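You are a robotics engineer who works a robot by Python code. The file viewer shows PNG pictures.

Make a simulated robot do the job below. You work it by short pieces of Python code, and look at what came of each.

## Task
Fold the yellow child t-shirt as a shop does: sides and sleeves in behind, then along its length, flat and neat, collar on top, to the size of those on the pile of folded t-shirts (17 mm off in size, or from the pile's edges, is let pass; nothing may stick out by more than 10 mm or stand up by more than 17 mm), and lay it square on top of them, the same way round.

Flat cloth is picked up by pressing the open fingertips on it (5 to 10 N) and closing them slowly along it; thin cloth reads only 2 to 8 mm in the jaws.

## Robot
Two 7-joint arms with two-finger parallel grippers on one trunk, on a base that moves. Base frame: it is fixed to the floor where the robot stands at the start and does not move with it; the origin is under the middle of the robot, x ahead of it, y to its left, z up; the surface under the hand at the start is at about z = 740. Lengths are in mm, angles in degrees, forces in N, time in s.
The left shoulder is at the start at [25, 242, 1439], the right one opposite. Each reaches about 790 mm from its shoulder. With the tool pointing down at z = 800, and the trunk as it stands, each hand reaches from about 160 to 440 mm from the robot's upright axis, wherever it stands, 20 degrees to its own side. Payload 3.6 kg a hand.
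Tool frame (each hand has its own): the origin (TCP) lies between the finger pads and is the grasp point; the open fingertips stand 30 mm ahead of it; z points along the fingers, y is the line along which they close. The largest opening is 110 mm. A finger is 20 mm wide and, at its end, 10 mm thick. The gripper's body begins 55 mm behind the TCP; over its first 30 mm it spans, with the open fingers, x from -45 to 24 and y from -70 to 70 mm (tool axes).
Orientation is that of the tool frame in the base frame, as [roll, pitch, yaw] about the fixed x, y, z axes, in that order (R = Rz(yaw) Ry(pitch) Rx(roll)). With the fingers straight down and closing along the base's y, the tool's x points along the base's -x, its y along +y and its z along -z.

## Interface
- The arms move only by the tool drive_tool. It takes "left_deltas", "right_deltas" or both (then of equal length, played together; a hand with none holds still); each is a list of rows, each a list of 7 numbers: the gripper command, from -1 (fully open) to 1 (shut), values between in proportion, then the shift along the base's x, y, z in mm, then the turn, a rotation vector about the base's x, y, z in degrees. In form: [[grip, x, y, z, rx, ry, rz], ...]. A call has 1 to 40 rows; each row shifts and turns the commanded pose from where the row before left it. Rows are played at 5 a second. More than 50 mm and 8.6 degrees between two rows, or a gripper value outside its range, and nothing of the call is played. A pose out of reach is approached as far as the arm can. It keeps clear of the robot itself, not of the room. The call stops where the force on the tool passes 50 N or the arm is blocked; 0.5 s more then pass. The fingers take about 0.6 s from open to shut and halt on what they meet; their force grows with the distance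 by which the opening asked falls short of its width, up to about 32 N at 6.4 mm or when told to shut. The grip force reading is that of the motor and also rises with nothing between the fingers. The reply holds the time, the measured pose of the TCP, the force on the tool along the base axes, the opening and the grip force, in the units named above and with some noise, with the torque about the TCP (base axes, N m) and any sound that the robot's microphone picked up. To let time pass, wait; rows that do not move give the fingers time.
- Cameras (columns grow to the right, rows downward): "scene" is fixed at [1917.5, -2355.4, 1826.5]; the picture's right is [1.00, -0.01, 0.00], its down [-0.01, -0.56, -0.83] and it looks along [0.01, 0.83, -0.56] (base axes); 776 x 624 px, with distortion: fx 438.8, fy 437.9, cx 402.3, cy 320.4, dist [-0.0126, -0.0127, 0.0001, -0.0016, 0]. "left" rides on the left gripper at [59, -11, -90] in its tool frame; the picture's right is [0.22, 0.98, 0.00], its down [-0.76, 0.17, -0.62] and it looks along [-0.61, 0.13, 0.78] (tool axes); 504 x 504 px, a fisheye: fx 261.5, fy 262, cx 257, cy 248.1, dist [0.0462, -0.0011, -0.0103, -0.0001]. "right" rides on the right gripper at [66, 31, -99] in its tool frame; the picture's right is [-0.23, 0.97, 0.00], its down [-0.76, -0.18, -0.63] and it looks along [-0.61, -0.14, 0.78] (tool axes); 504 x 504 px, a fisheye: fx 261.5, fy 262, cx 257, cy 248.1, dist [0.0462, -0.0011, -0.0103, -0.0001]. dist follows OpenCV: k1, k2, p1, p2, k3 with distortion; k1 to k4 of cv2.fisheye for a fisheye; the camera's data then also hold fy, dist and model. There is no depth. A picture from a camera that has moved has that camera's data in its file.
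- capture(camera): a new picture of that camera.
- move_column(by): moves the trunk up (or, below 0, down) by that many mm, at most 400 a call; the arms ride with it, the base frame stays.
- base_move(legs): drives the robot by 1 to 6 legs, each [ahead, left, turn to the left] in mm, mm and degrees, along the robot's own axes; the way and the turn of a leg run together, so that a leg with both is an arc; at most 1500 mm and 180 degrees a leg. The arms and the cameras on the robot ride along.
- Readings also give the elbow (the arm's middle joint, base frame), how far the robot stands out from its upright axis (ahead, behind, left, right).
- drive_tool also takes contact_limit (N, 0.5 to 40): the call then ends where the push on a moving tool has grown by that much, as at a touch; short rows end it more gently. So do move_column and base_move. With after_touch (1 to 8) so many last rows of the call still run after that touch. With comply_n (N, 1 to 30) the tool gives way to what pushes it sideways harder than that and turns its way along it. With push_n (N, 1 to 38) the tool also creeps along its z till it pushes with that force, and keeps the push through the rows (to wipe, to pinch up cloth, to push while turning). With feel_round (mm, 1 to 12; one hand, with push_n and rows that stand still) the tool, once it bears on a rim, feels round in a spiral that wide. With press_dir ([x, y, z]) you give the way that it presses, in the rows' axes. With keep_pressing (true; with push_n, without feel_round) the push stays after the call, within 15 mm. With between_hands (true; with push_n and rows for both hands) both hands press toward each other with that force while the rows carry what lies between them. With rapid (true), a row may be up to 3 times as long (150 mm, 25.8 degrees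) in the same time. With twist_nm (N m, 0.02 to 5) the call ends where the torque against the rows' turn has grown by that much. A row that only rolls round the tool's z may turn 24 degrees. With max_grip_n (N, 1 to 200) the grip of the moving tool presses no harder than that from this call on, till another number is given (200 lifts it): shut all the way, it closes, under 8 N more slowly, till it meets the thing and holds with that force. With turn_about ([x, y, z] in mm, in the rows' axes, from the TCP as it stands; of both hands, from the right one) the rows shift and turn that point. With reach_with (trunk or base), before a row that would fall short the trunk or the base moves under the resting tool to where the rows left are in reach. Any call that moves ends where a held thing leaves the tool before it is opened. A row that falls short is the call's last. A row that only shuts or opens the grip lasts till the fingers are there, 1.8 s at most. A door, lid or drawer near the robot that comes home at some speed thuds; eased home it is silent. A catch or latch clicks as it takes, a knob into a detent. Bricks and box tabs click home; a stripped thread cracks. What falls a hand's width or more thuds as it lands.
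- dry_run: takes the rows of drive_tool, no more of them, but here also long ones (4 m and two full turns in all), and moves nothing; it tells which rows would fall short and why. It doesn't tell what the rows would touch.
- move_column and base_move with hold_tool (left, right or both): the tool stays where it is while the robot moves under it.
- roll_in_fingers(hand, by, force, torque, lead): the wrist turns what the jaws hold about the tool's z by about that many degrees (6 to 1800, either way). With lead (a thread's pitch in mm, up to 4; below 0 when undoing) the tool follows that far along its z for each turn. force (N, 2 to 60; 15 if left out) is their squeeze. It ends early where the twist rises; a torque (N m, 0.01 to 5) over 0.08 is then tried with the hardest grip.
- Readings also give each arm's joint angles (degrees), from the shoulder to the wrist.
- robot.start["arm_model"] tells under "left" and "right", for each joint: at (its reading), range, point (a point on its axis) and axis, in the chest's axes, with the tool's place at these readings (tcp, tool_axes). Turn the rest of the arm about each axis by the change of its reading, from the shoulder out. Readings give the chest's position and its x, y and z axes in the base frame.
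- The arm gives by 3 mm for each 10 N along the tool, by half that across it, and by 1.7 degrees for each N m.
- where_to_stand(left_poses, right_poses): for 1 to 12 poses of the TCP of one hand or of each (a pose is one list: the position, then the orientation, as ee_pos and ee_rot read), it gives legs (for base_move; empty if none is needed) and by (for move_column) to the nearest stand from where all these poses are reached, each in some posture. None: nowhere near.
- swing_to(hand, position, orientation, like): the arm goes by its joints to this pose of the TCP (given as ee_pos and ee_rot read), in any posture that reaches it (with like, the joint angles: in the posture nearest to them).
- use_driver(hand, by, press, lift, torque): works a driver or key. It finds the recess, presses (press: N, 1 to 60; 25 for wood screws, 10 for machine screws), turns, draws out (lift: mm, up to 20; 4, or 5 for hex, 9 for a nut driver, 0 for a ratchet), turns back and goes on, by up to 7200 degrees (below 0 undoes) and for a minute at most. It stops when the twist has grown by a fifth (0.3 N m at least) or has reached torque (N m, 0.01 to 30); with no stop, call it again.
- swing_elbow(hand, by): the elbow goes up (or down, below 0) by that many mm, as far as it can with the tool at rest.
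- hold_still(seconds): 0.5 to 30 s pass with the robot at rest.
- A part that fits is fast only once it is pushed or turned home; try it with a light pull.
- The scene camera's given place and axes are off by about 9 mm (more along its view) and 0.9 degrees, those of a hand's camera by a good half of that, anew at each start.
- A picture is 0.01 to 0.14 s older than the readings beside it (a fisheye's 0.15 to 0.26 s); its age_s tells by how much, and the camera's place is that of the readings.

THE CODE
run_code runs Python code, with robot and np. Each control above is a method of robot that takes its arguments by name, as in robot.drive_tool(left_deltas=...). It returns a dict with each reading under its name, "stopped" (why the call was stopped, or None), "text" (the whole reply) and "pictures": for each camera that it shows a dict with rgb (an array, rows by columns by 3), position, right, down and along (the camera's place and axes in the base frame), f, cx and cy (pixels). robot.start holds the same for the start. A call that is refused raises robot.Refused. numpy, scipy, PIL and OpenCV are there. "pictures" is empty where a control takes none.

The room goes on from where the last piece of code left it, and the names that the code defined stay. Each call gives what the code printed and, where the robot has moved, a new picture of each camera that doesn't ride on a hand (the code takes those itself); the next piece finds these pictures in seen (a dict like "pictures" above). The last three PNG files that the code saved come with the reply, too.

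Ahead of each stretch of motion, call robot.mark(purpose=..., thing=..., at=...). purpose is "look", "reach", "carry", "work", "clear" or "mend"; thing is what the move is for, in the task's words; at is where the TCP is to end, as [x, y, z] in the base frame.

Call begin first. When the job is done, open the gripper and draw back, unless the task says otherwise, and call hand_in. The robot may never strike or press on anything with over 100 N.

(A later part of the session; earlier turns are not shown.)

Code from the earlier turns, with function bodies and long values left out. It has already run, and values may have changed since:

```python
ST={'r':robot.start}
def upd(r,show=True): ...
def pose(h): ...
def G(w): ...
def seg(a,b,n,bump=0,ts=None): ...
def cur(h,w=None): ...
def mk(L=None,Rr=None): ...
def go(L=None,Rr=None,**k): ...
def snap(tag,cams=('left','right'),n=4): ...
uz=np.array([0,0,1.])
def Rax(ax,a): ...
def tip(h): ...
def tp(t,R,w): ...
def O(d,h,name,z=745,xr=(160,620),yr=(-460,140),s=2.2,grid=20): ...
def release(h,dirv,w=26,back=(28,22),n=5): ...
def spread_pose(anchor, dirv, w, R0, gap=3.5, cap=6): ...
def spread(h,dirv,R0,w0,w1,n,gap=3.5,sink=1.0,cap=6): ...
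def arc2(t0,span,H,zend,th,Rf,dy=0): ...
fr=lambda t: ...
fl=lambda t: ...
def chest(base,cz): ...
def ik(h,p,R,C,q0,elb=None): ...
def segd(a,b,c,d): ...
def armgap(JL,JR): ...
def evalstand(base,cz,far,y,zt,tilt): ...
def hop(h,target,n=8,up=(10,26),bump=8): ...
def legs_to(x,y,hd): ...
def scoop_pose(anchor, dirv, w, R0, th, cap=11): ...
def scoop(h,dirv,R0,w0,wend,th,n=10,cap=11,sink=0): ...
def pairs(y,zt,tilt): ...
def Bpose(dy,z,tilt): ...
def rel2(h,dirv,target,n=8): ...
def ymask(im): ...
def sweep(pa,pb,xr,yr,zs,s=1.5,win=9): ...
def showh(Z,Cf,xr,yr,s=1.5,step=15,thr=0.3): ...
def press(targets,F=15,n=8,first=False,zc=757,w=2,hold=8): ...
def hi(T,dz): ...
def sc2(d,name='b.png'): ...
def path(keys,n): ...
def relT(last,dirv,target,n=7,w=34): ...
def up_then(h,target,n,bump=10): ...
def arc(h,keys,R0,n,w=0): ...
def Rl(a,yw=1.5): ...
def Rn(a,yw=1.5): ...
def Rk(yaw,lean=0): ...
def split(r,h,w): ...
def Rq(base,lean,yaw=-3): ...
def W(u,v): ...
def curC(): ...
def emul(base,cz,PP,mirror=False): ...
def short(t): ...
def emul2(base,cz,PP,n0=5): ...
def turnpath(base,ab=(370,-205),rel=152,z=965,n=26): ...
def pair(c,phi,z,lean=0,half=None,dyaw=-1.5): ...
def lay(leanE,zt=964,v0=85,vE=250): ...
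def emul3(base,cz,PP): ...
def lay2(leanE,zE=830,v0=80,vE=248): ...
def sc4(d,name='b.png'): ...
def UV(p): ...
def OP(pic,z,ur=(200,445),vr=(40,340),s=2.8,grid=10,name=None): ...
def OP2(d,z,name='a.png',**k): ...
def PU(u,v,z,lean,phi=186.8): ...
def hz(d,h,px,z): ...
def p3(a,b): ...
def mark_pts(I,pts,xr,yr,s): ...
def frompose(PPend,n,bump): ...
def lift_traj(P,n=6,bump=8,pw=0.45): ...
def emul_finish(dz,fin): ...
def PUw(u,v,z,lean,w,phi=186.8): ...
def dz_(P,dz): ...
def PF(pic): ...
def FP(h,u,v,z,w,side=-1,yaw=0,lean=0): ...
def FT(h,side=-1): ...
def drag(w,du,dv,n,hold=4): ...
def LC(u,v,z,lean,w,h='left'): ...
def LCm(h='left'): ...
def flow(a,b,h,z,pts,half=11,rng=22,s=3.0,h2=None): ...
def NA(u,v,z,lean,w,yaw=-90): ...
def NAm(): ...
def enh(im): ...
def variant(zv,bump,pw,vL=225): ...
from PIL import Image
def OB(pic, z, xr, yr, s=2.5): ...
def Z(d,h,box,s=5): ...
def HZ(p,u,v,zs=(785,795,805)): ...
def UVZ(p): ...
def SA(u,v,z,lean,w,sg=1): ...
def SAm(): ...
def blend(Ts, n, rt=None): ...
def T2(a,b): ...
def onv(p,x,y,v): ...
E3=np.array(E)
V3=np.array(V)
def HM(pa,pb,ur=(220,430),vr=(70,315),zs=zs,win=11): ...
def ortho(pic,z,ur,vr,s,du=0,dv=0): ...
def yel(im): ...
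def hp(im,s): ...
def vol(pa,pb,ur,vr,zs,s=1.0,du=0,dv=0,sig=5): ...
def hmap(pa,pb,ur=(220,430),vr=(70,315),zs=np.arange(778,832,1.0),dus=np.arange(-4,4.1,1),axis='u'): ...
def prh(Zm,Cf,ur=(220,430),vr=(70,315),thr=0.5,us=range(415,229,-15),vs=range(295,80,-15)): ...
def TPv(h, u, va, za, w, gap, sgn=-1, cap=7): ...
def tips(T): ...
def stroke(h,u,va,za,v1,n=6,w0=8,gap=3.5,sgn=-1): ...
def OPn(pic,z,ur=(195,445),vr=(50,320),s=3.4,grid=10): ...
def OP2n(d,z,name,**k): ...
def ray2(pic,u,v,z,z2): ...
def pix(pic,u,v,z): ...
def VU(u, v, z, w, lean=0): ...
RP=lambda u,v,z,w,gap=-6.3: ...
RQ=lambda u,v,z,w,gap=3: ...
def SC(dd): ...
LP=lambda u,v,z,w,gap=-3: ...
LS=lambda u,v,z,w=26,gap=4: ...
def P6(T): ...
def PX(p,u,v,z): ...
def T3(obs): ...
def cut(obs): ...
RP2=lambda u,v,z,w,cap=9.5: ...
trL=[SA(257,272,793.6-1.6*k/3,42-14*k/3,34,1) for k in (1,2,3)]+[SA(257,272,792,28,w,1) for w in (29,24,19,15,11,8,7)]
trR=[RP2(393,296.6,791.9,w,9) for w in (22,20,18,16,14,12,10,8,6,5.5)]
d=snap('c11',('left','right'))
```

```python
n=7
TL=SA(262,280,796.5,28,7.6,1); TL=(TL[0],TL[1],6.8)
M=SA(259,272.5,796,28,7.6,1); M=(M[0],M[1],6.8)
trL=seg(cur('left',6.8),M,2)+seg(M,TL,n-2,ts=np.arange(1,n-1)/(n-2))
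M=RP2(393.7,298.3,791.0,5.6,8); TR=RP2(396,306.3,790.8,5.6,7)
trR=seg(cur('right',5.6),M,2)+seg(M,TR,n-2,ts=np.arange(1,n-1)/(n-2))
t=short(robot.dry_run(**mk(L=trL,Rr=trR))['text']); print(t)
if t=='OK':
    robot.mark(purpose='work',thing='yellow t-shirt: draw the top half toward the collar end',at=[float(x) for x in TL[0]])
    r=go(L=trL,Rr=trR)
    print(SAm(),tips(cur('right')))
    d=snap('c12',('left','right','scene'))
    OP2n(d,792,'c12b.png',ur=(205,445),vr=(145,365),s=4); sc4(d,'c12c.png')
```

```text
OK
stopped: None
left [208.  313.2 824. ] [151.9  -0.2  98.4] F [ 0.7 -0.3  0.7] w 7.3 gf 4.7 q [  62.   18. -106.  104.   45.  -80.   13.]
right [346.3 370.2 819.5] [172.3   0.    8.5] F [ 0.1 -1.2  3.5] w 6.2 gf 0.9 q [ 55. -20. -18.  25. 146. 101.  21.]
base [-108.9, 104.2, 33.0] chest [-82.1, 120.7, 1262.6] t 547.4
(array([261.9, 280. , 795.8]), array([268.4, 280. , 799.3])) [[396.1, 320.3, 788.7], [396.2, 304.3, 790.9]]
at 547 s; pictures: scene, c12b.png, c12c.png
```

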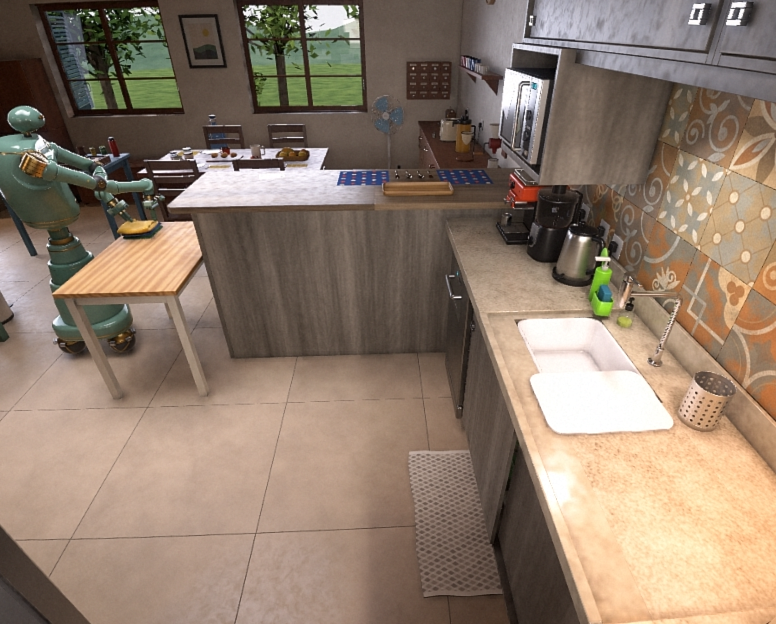

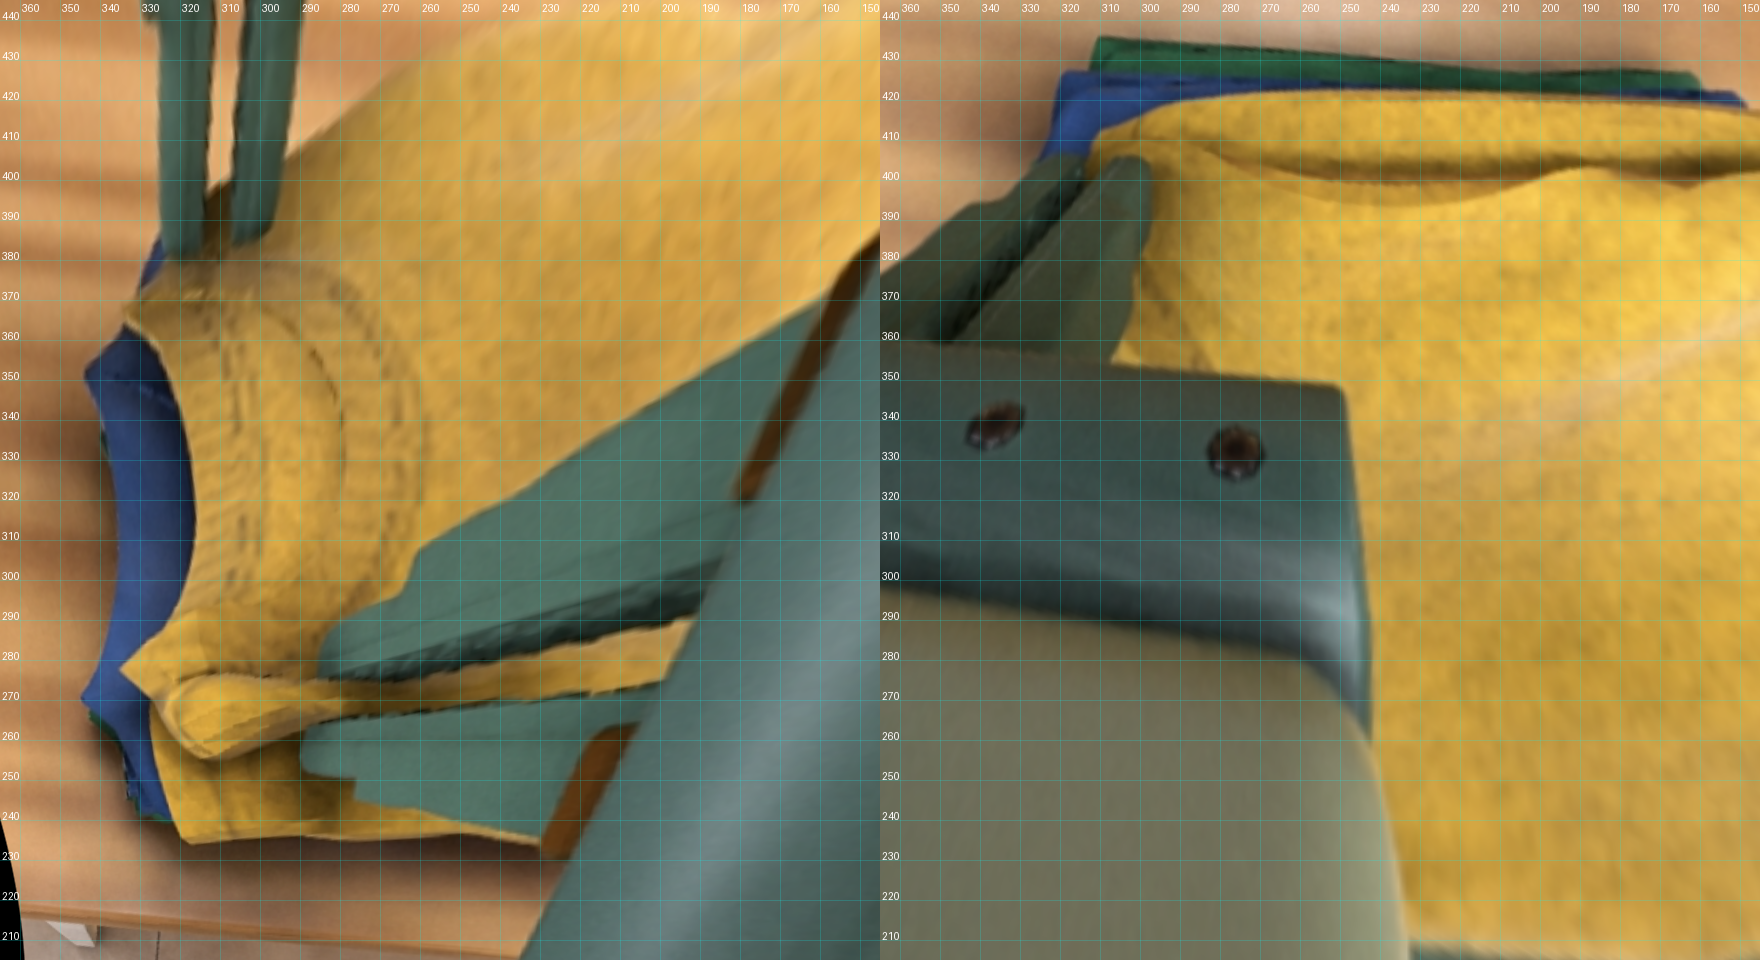

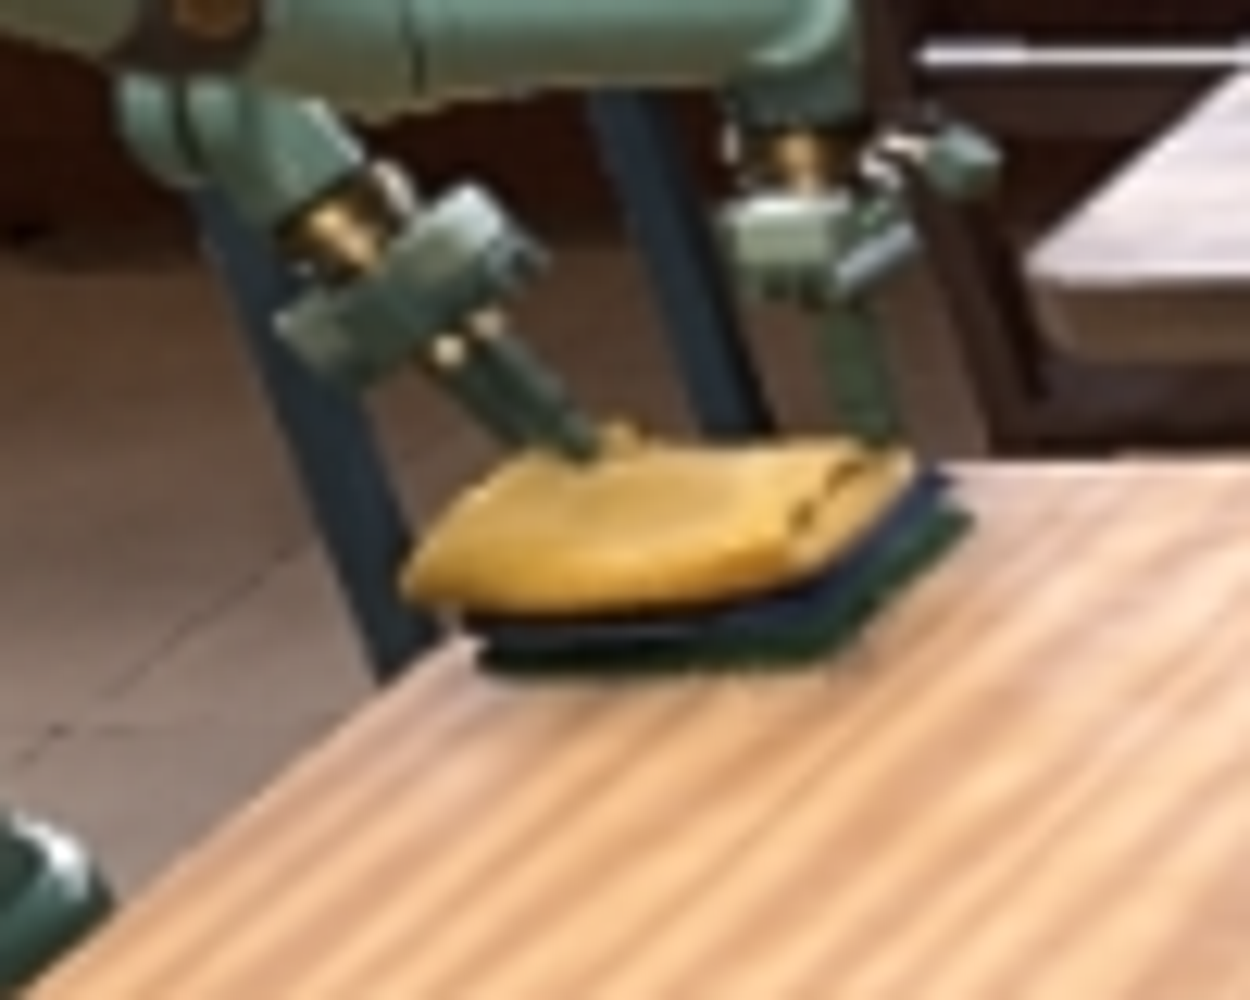

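```python
am=robot.start['arm_model']['right']
print(type(am), list(am.keys()) if isinstance(am,dict) else len(am))
print(am)
print(ST['r']['chest position'],ST['r']['right_elbow'],ST['r']['left_elbow'])
```

```text
<class 'dict'> ['at', 'range', 'point', 'axis', 'slides', 'tcp', 'tool_axes']
{'at': [8.08, -6.84, 17.37, 97.29, 125.81, 127.71, 115.8], 'range': [[-66.0, 170.0], [-23.0, 147.0], [-147.0, 147.0], [2.0, 144.0], [-164.0, 164.0], [-164.0, 164.0], [-172.0, 172.0]], 'point': [[19.6, -173.6, 0.3], [19.6, -241.6, 0.3], [32.6, -230.5, -91.7], [90.9, -213.1, -303.5], [183.6, -239.3, -311.0], [364.7, -299.8, -267.3], [365.6, -299.6, -322.3]], 'axis': [[0.0, -1.0, 0.0001], [-0.99, 0.0, -0.1408], [0.1398, 0.119, -0.983], [-0.2795, -0.9476, -0.1545], [0.9245, -0.3091, 0.2232], [0.7861, 0.382, -0.486], [0.0168, 0.0027, -0.9999]], 'slides': [False, False, False, False, False, False, False], 'tcp': [367.9, -299.3, -457.3], 'tool_axes': [[-0.9999, -0.0048, -0.0168], [-0.0049, 1.0, 0.0026], [0.0168, 0.0027, -0.9999]]}
[-82.1, 120.7, 1262.6] [203.1, 157.9, 1097.1] [-27.0, 530.8, 1085.9]
at 547 s; pictures: none, as the robot has not moved
```

```python
robot.mark(purpose='mend',thing='yellow t-shirt: new hold at the far shoulder',at=[float(x) for x in RP(396,293,791.5,33)[0]])
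T1=RP2(395,300,802,14,6); T2=RP2(395,293,806,33,7)
r=go(Rr=blend([cur('right',6),T1,T2],6))
r=upd(robot.move_column(by=-80,hold_tool='both'))
print(SAm(),tips(cur('right')))
d=snap('c13',('left','right'))
OP2n(d,790,'c13b.png',ur=(205,445),vr=(145,365),s=4)
```

```text
stopped: None
left [208.1 313.3 823.9] [152.   -0.2  98.4] F [-0.1 -0.5  0.5] w 7.3 gf 4.2 q [  62.   18. -106.  104.   45.  -80.   13.]
right [345.3 372.2 831.7] [173.7  -0.1   8.4] F [ 0.9  0.  -0.4] w 33.0 gf 0.1 q [ 52. -19. -20.  34. 144. 108.  18.]
base [-108.9, 104.2, 33.0] chest [-81.7, 120.9, 1262.6] t 549.1
stopped: None
left [208.2 313.4 825.1] [152.   -0.2  98.4] F [0.1 0.  0.5] w 7.3 gf 4.2 q [  70.   21. -101.  119.   58.  -97.   21.]
right [345.9 372.6 832.3] [173.3  -0.3   8.3] F [ 0.7  0.5 -0.4] w 33.0 gf 0.0 q [ 53. -10. -36.  62. 140. 142.   6.]
base [-108.9, 104.2, 33.0] chest [-62.5, 133.7, 1181.9] t 551.0
(array([262.1, 280.2, 796.9]), array([268.6, 280.2, 800.3])) [[396.2, 336.6, 800.0], [396.2, 293.9, 805.0]]
at 551 s; pictures: scene, c13b.png
```

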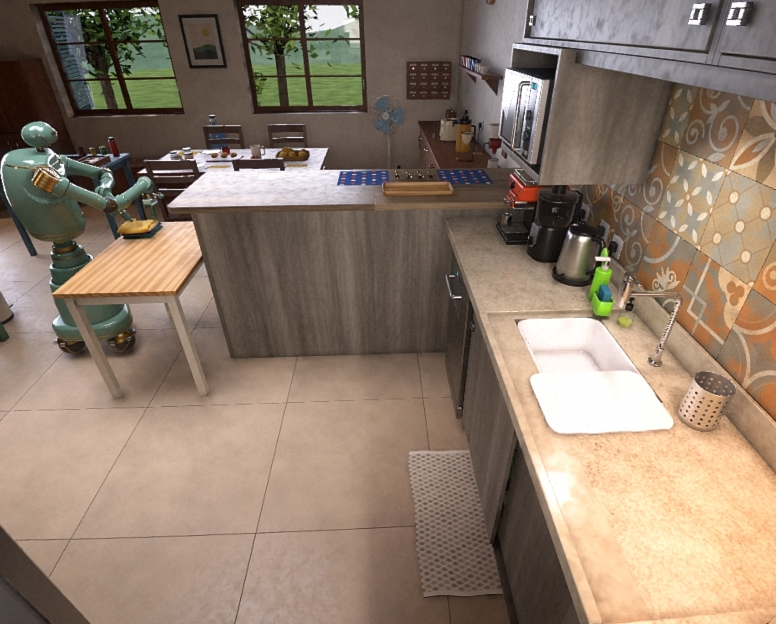

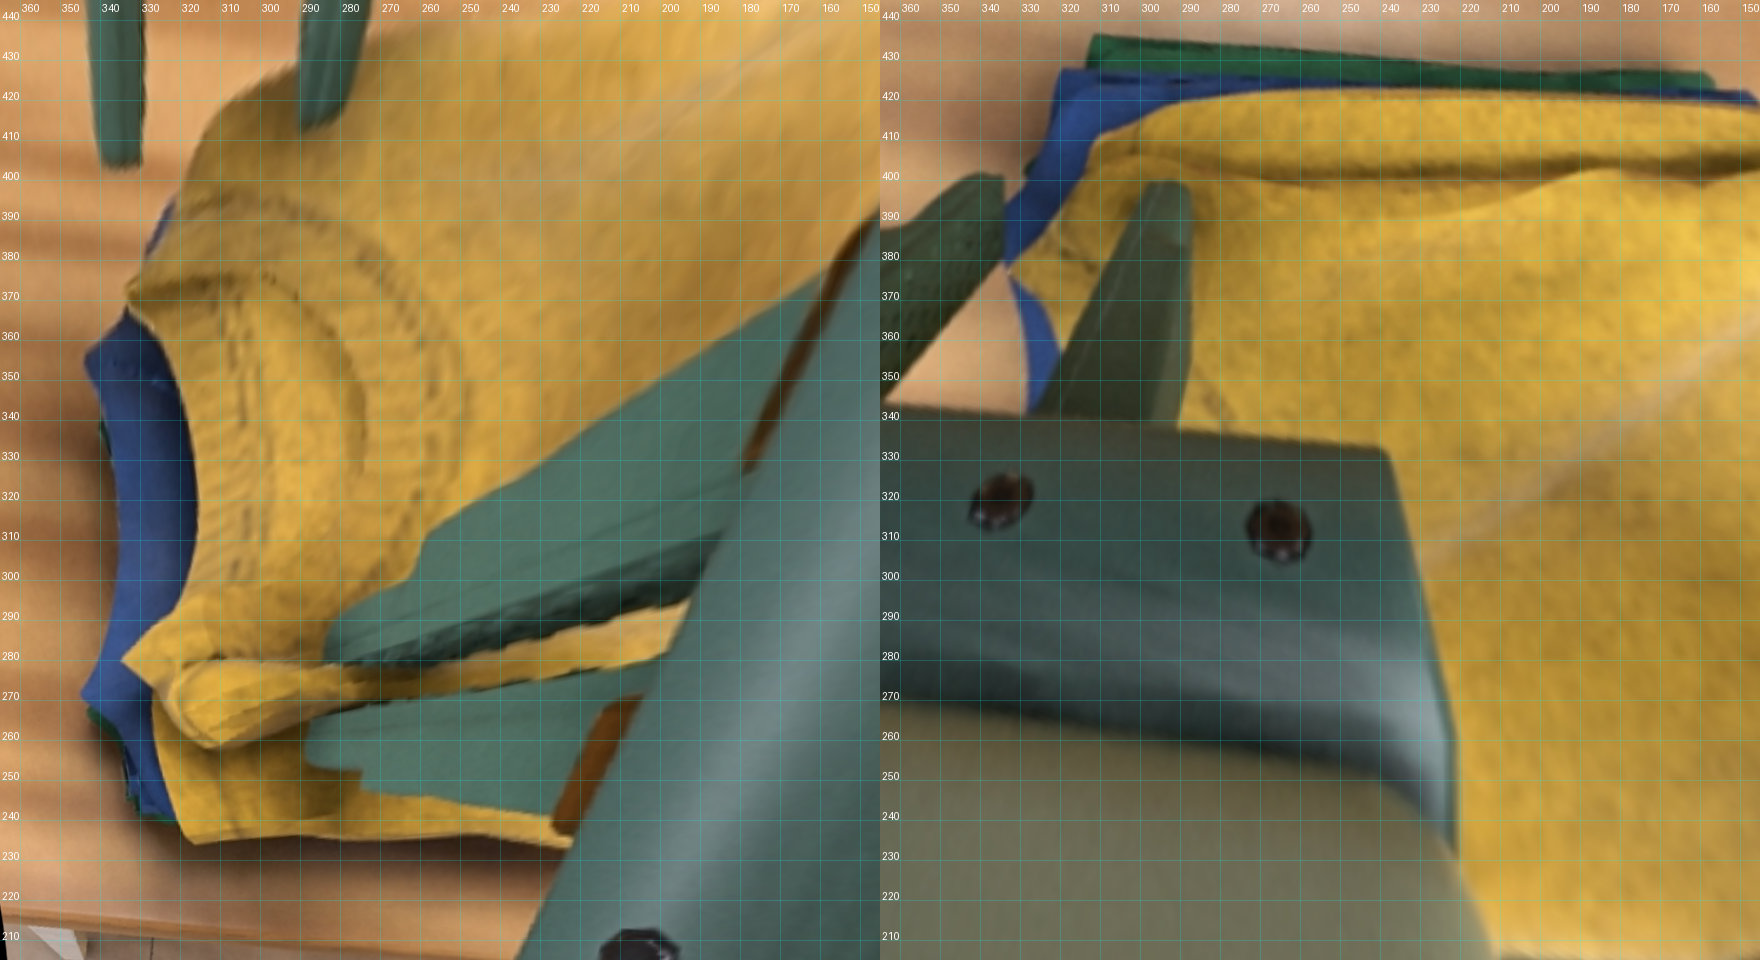

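```python
def FA(u,v,z,lean,w,sg=-1):
    # right hand at the far edge, tips leaning toward -u; (u,v,z) = inner tip corner of the outer (lower) finger
    a=np.radians(lean)
    f=-np.sin(a)*E3-np.cos(a)*uz; c=np.cos(a)*E3-np.sin(a)*uz
    x=sg*V3; y=np.cross(f,x); R=np.c_[x,y,f]
    P=np.r_[W(u,v)[:2],z]
    return (P-c*w/2-30*f,R,w)
def FAm():
    p,R=pose('right'); w=ST['r']['right_width']
    c=[p+R@np.array([0,s*w/2,30]) for s in (-1,1)]
    c.sort(key=lambda q:-UVZ(q)[0]); return np.round(UVZ(c[0]),1),np.round(UVZ(c[1]),1)
for sg in (-1,1):
  for lean in (22,30,38):
    T=FA(411,262,812,lean,34,sg)
    tr=blend([cur('right',33),FA(412,275,832,lean/2,34,sg),T],16)
    ex=seg(T,FA(392,262,792,lean,34,sg),4)+seg(FA(392,262,792,lean,34,sg),FA(402,276,797,lean,7,sg),4)+seg(FA(402,276,797,lean,7,sg),FA(420,276,803,lean+8,10,sg),4)
    print(sg,lean,robot.dry_run(**mk(Rr=tr+ex))['text'][:170])
```

```text
-1 22 every row is in reach
-1 30 right hand would fall short: row 27, 28 (row 27: the arm is stretched; short by 6.0 mm and 2.0 degrees; the last pose is in reach with the trunk moved by -100.0 mm; with 
-1 38 right hand would fall short: row 24, 25, 26, 27, 28 (row 24: the arm is stretched; short by 6.0 mm and 0.0 degrees; the last pose is in reach with the trunk moved by -150
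1 22 every row is in reach
1 30 right hand would fall short: row 27, 28 (row 27: the arm is stretched; short by 7.0 mm and 2.0 degrees; the last pose is in reach with the trunk moved by -100.0 mm; with 
1 38 right hand would fall short: row 24, 25, 26, 27, 28 (row 24: the arm is stretched; short by 8.0 mm and 0.0 degrees; the last pose is in reach with the trunk moved by -150
at 551 s; pictures: scene
```

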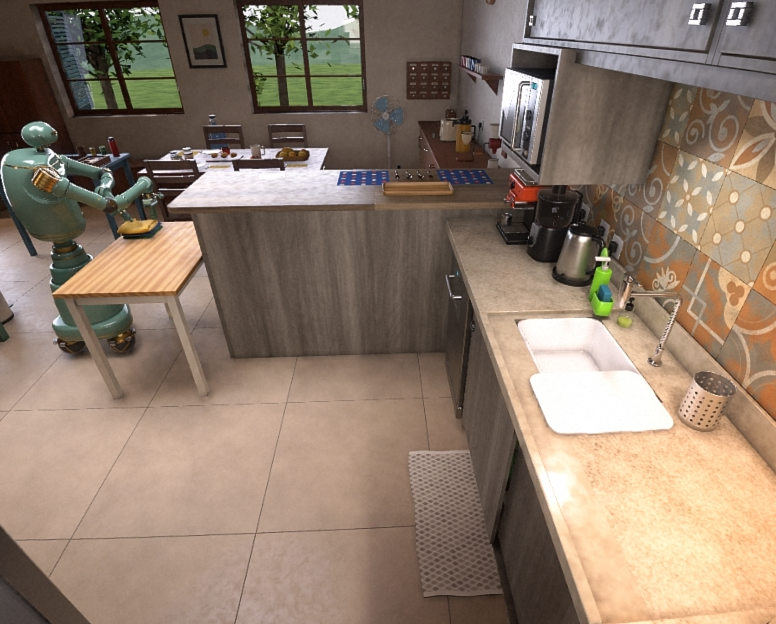

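```python
T=FA(411,262,806,28,34,-1)
c=cur('right',33)
tr=blend([c,(c[0]+14*uz,c[1],33),FA(412,268,826,16,34,-1),T],18)
rows=np.array(mk(Rr=tr)['right_deltas']); print(np.linalg.norm(rows[:,1:4],axis=1).max(),np.linalg.norm(rows[:,4:],axis=1).max())
if np.linalg.norm(rows[:,4:],axis=1).max()>8.5:
    tr=blend([c,(c[0]+14*uz,c[1],33),FA(412,268,826,16,34,-1),T],21)
print([tips(x) for x in tr[::2]])
t=short(robot.dry_run(**mk(Rr=tr))['text']); print(t)
if t=='OK':
    robot.mark(purpose='reach',thing='yellow t-shirt: far edge of the top half',at=[float(x) for x in FA(394,262,792,28,34,-1)[0]])
    r=go(Rr=tr); print(FAm())
    d=snap('c14',('left','right'))
    Image.fromarray(np.hstack([Z(d,'left',(120,40,420,300),3),Z(d,'right',(100,40,400,300),3)])).save('c14a.png')
    OP2n(d,795,'c14b.png',ur=(205,445),vr=(95,355),s=3.5)
```

```text
10.251558790619356 7.777365838316114
[[[396.2, 336.6, 810.2], [396.2, 293.9, 815.3]], [[398.1, 335.5, 816.4], [392.8, 293.1, 821.8]], [[401.4, 330.2, 819.6], [387.2, 290.0, 826.0]], [[405.0, 319.9, 822.2], [381.4, 284.5, 829.8]], [[408.7, 305.8, 823.9], [376.5, 277.9, 832.8]], [[412.1, 290.5, 824.6], [373.7, 272.1, 834.9]], [[414.9, 276.8, 824.8], [373.2, 268.6, 836.1]], [[416.4, 267.3, 824.0], [374.4, 267.3, 837.0]], [[415.6, 263.3, 809.5], [375.8, 263.3, 828.3]]]
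OK
stopped: None
left [208.5 313.5 824.5] [152.1  -0.2  98.3] F [-0.3 -0.1  0.5] w 7.3 gf 4.3 q [  70.   20. -101.  119.   58.  -97.   21.]
right [367.1 317.6 840.2] [152.2   0.1 -81.9] F [ 0.4 -0.3 -0.2] w 33.0 gf 0.0 q [ 56.  -4. -23.  53. 144. 162.  70.]
base [-108.9, 104.2, 33.0] chest [-62.6, 133.7, 1181.9] t 555.1
(array([409.7, 261.3, 806. ]), array([380.5, 261.4, 821.4]))
at 555 s; pictures: scene, c14a.png, c14b.png
```

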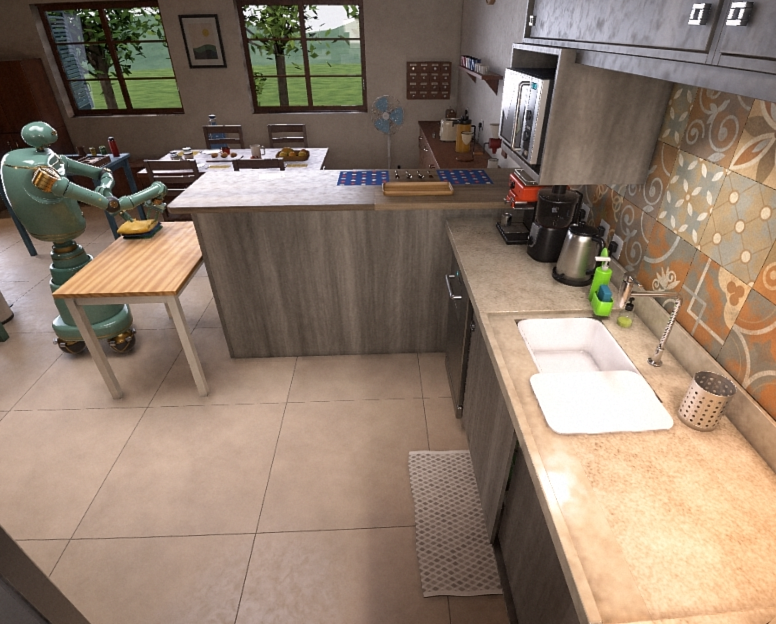

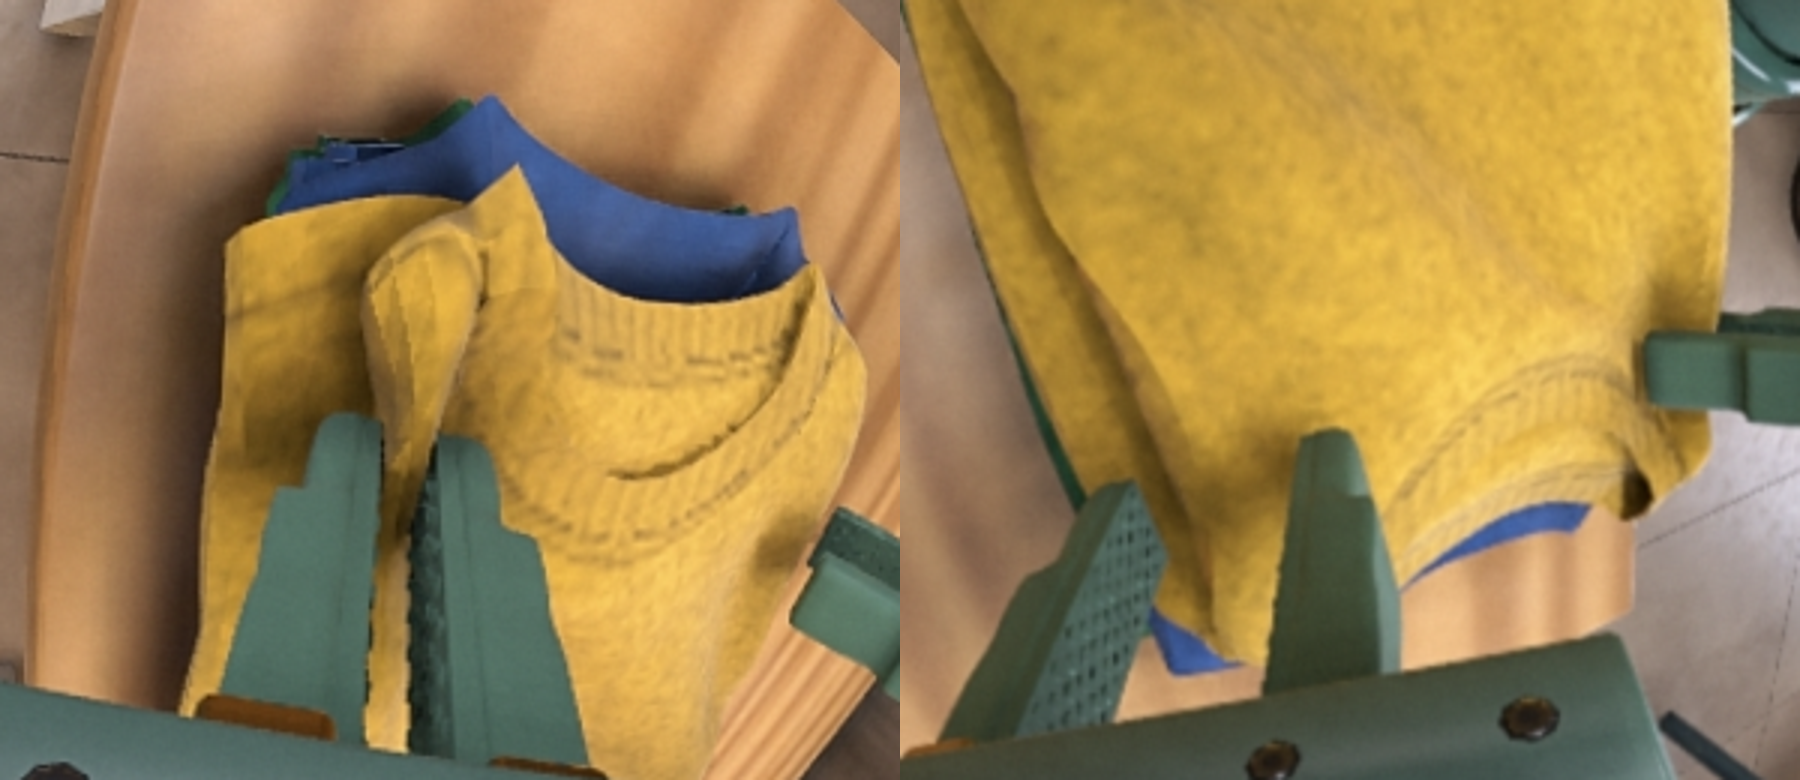

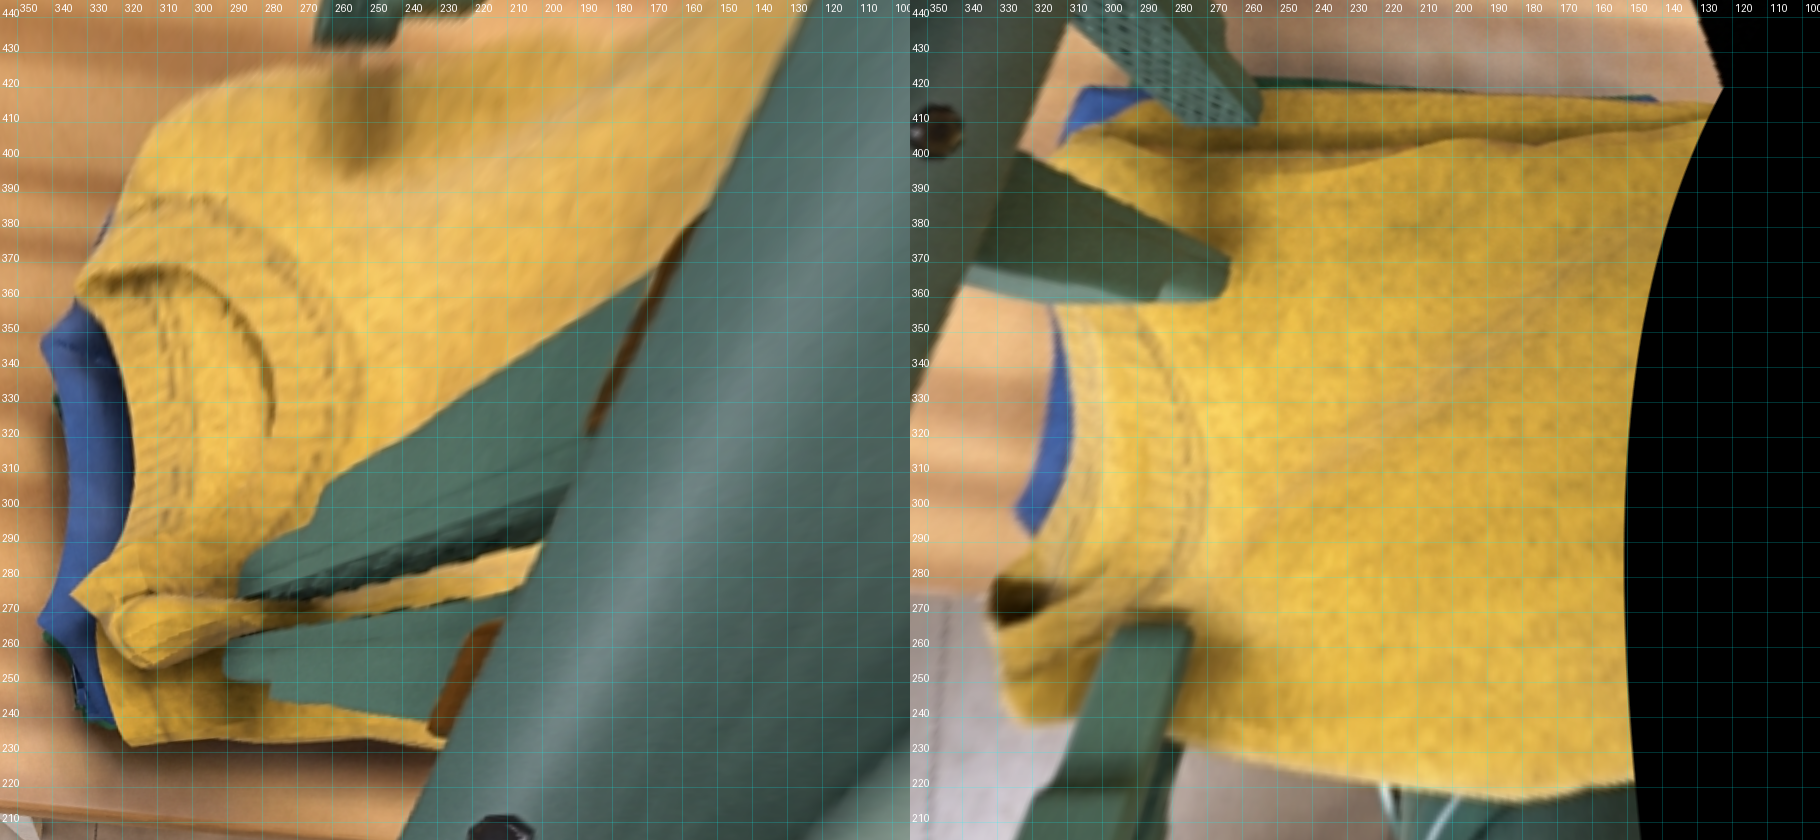

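```python
c=cur('right',33)
tr=blend([c,FA(408,261,796,27,33,-1),FA(404,261,792.5,27,33,-1),FA(398,261,792,26,33,-1),FA(392,261,792,25,33,-1)],8)
tr+=[FA(392+k*0.5,261,792,25,w,-1) for k,w in enumerate((29,24,19,15,11,8,6.5))]
t=short(robot.dry_run(**mk(Rr=tr))['text']); print(t)
if t=='OK':
    robot.mark(purpose='work',thing='yellow t-shirt: pinch the far edge of the top half',at=[float(x) for x in tr[-1][0]])
    r=go(Rr=tr); print(FAm())
    d=snap('c15',('left','right'))
    Image.fromarray(np.hstack([Z(d,'left',(120,40,420,300),3),Z(d,'right',(100,40,400,300),3)])).save('c15a.png')
    OP2n(d,793,'c15b.png',ur=(205,445),vr=(95,355),s=3.5)
```

```text
OK
stopped: None
left [209.3 313.7 824.6] [151.8  -0.3  98.4] F [4.2 0.4 0.5] w 7.6 gf 5.6 q [  70.   20. -101.  119.   58.  -97.   21.]
right [360.9 317.3 821.3] [154.6   0.1 -81.6] F [-6.  -0.6  4. ] w 9.5 gf 15.6 q [ 53.  -6. -20.  55. 140. 158.  71.]
base [-109.0, 104.2, 33.0] chest [-62.9, 133.2, 1182.1] t 558.4
(array([394.3, 261.9, 792.2]), array([385.8, 261.9, 796.2]))
at 558 s; pictures: scene, c15a.png, c15b.png
```

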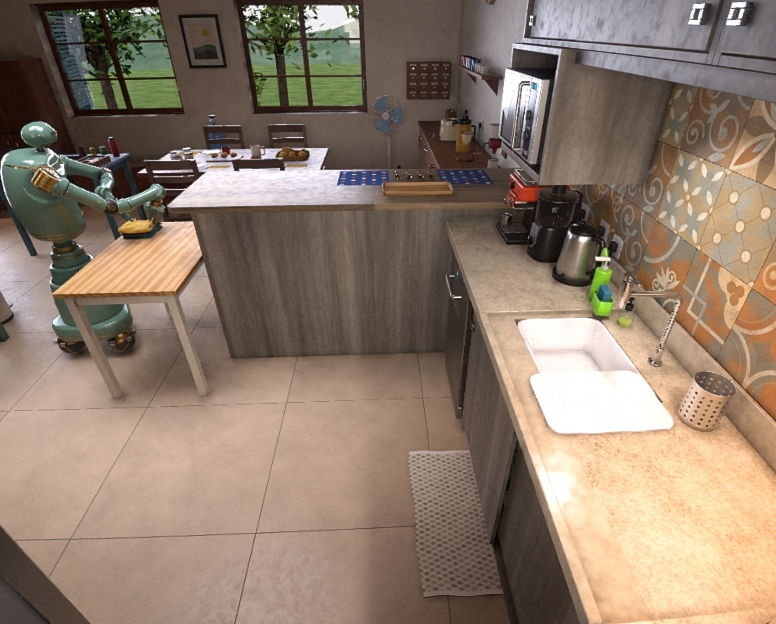

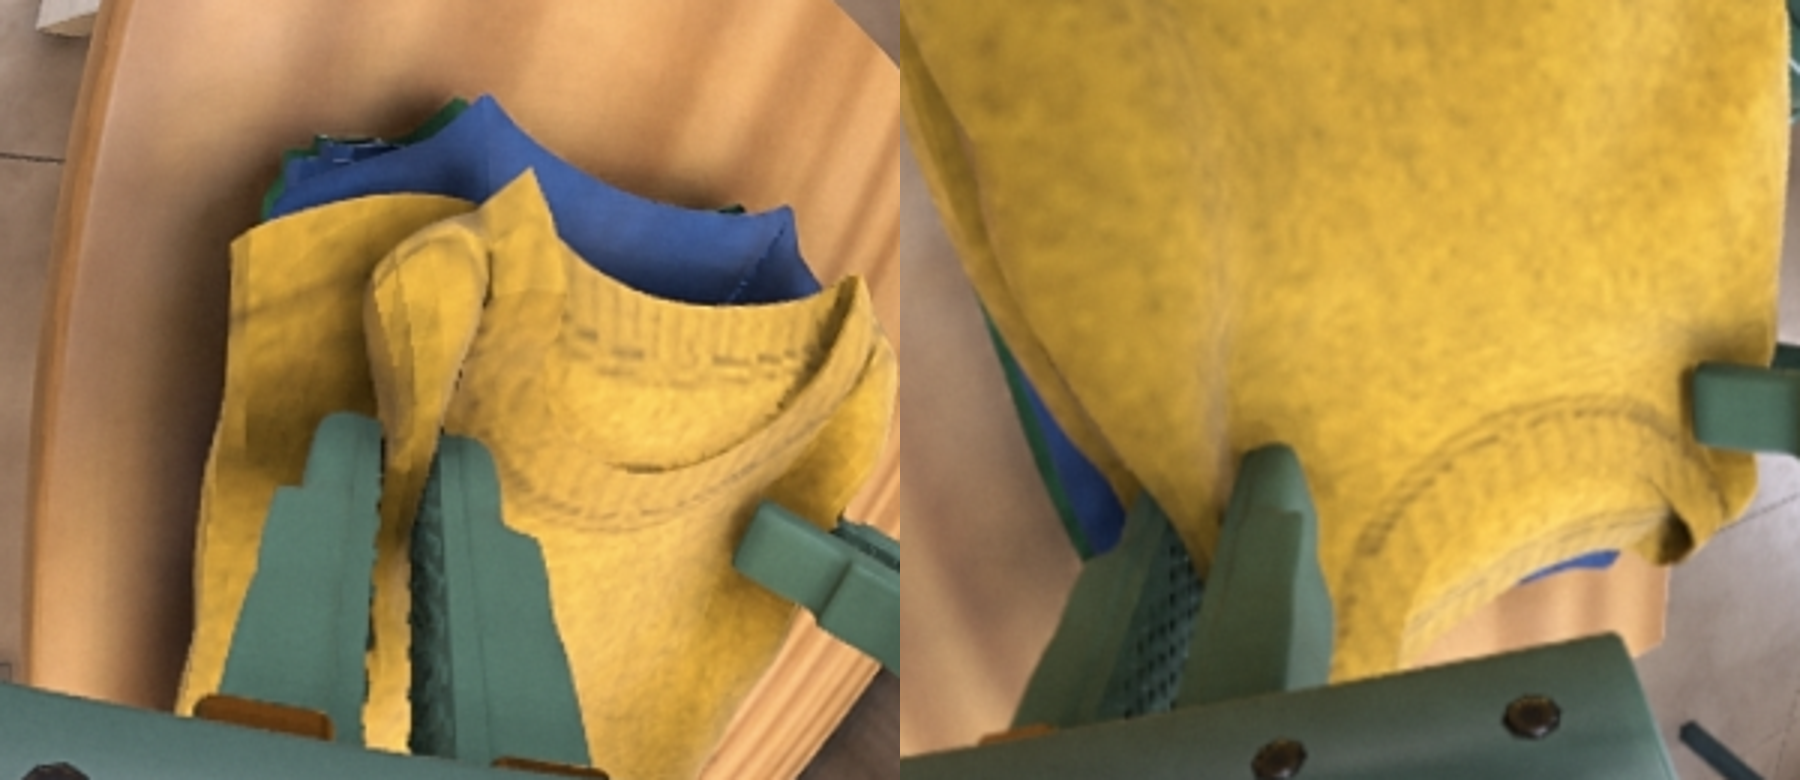

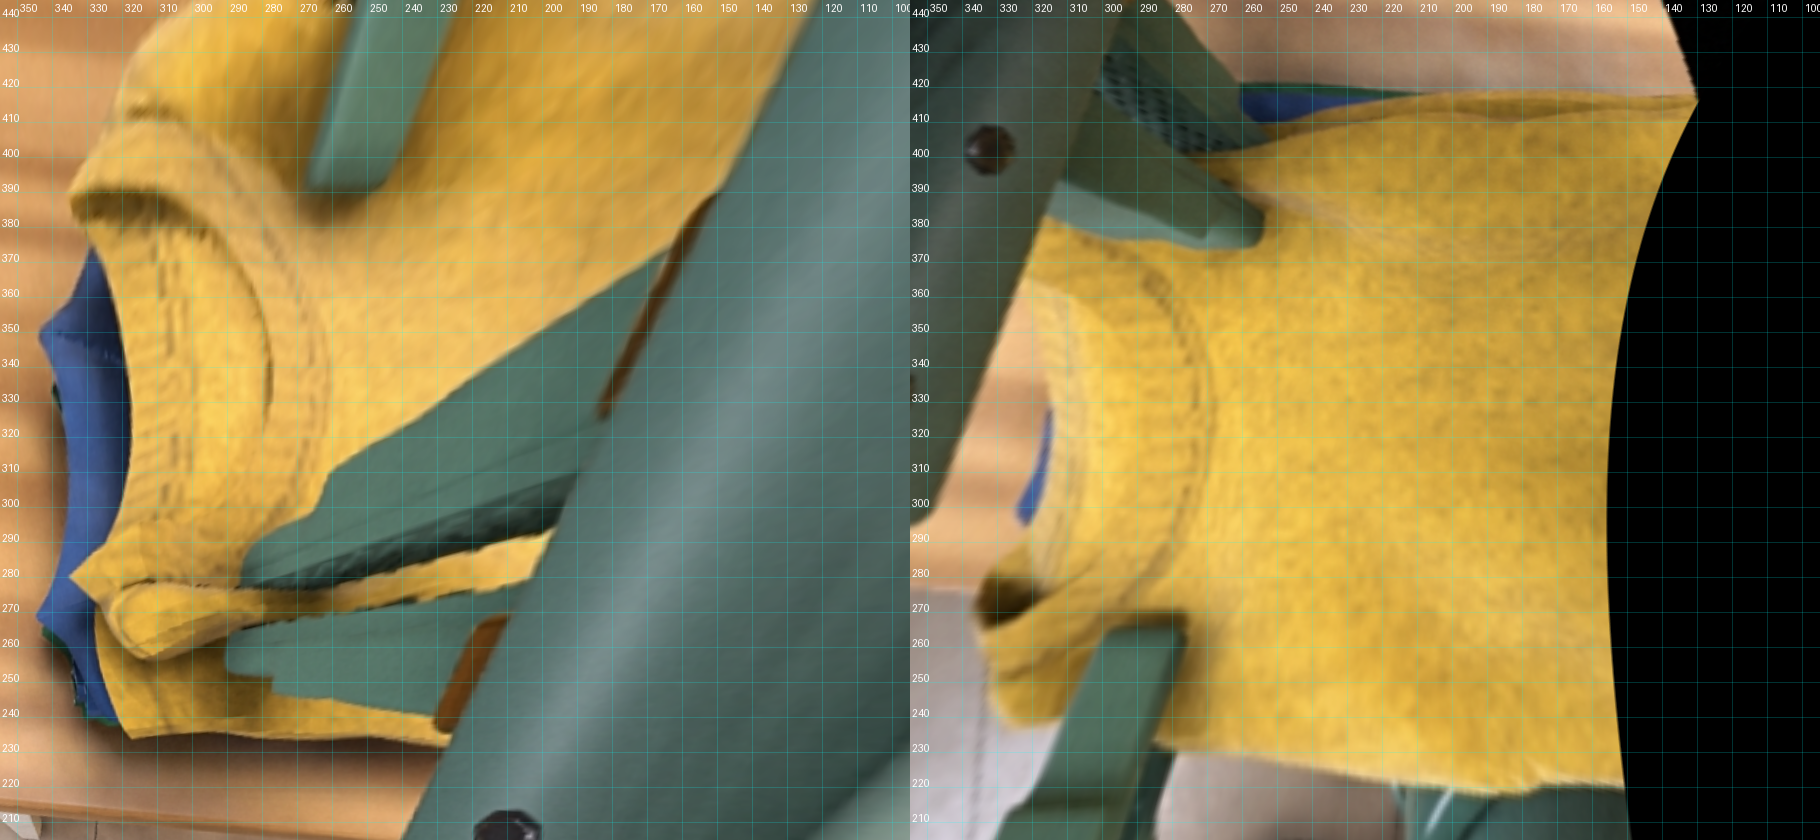

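```python
n=7
cl=cur('left',6.8); cr=cur('right',7.5)
TL=(cl[0]+10.5*E3+3*V3,cl[1],6.8); TR=(cr[0]+9.5*E3+8*V3-0.2*uz,cr[1],7.5)
ts=np.arange(1,n+1)/n
trL=seg(cl,TL,n,ts=ts); trR=seg(cr,TR,n,ts=ts)
t=short(robot.dry_run(**mk(L=trL,Rr=trR))['text']); print(t)
if t=='OK':
    robot.mark(purpose='work',thing='yellow t-shirt: draw the far side out and toward the collar end',at=[float(x) for x in TR[0]])
    r=go(L=trL,Rr=trR); print(SAm(),FAm())
    d=snap('c16',('left','right','scene'))
    Image.fromarray(np.hstack([Z(d,'left',(120,40,420,300),3),Z(d,'right',(70,0,370,260),3)])).save('c16a.png')
    OP2n(d,793,'c16b.png',ur=(205,445),vr=(95,355),s=3.5); sc4(d,'c16c.png')
```

```text
OK
stopped: None
left [218.4 317.7 824.2] [151.8  -0.3  98.4] F [3.8 0.8 0.4] w 7.6 gf 5.5 q [  71.   20. -100.  117.   58.  -95.   19.]
right [369.5 325.9 821.3] [154.4  -0.1 -81.5] F [-5.6 -2.8  3.9] w 9.5 gf 15.6 q [ 56.  -8. -16.  48. 140. 153.  72.]
base [-108.9, 104.2, 33.0] chest [-63.0, 132.9, 1182.1] t 560.0
(array([272.8, 283. , 796. ]), array([279.5, 283. , 799.6])) (array([404. , 269.1, 792.2]), array([395.4, 269. , 796.3]))
at 560 s; pictures: scene, c16a.png, c16b.png, c16c.png
```

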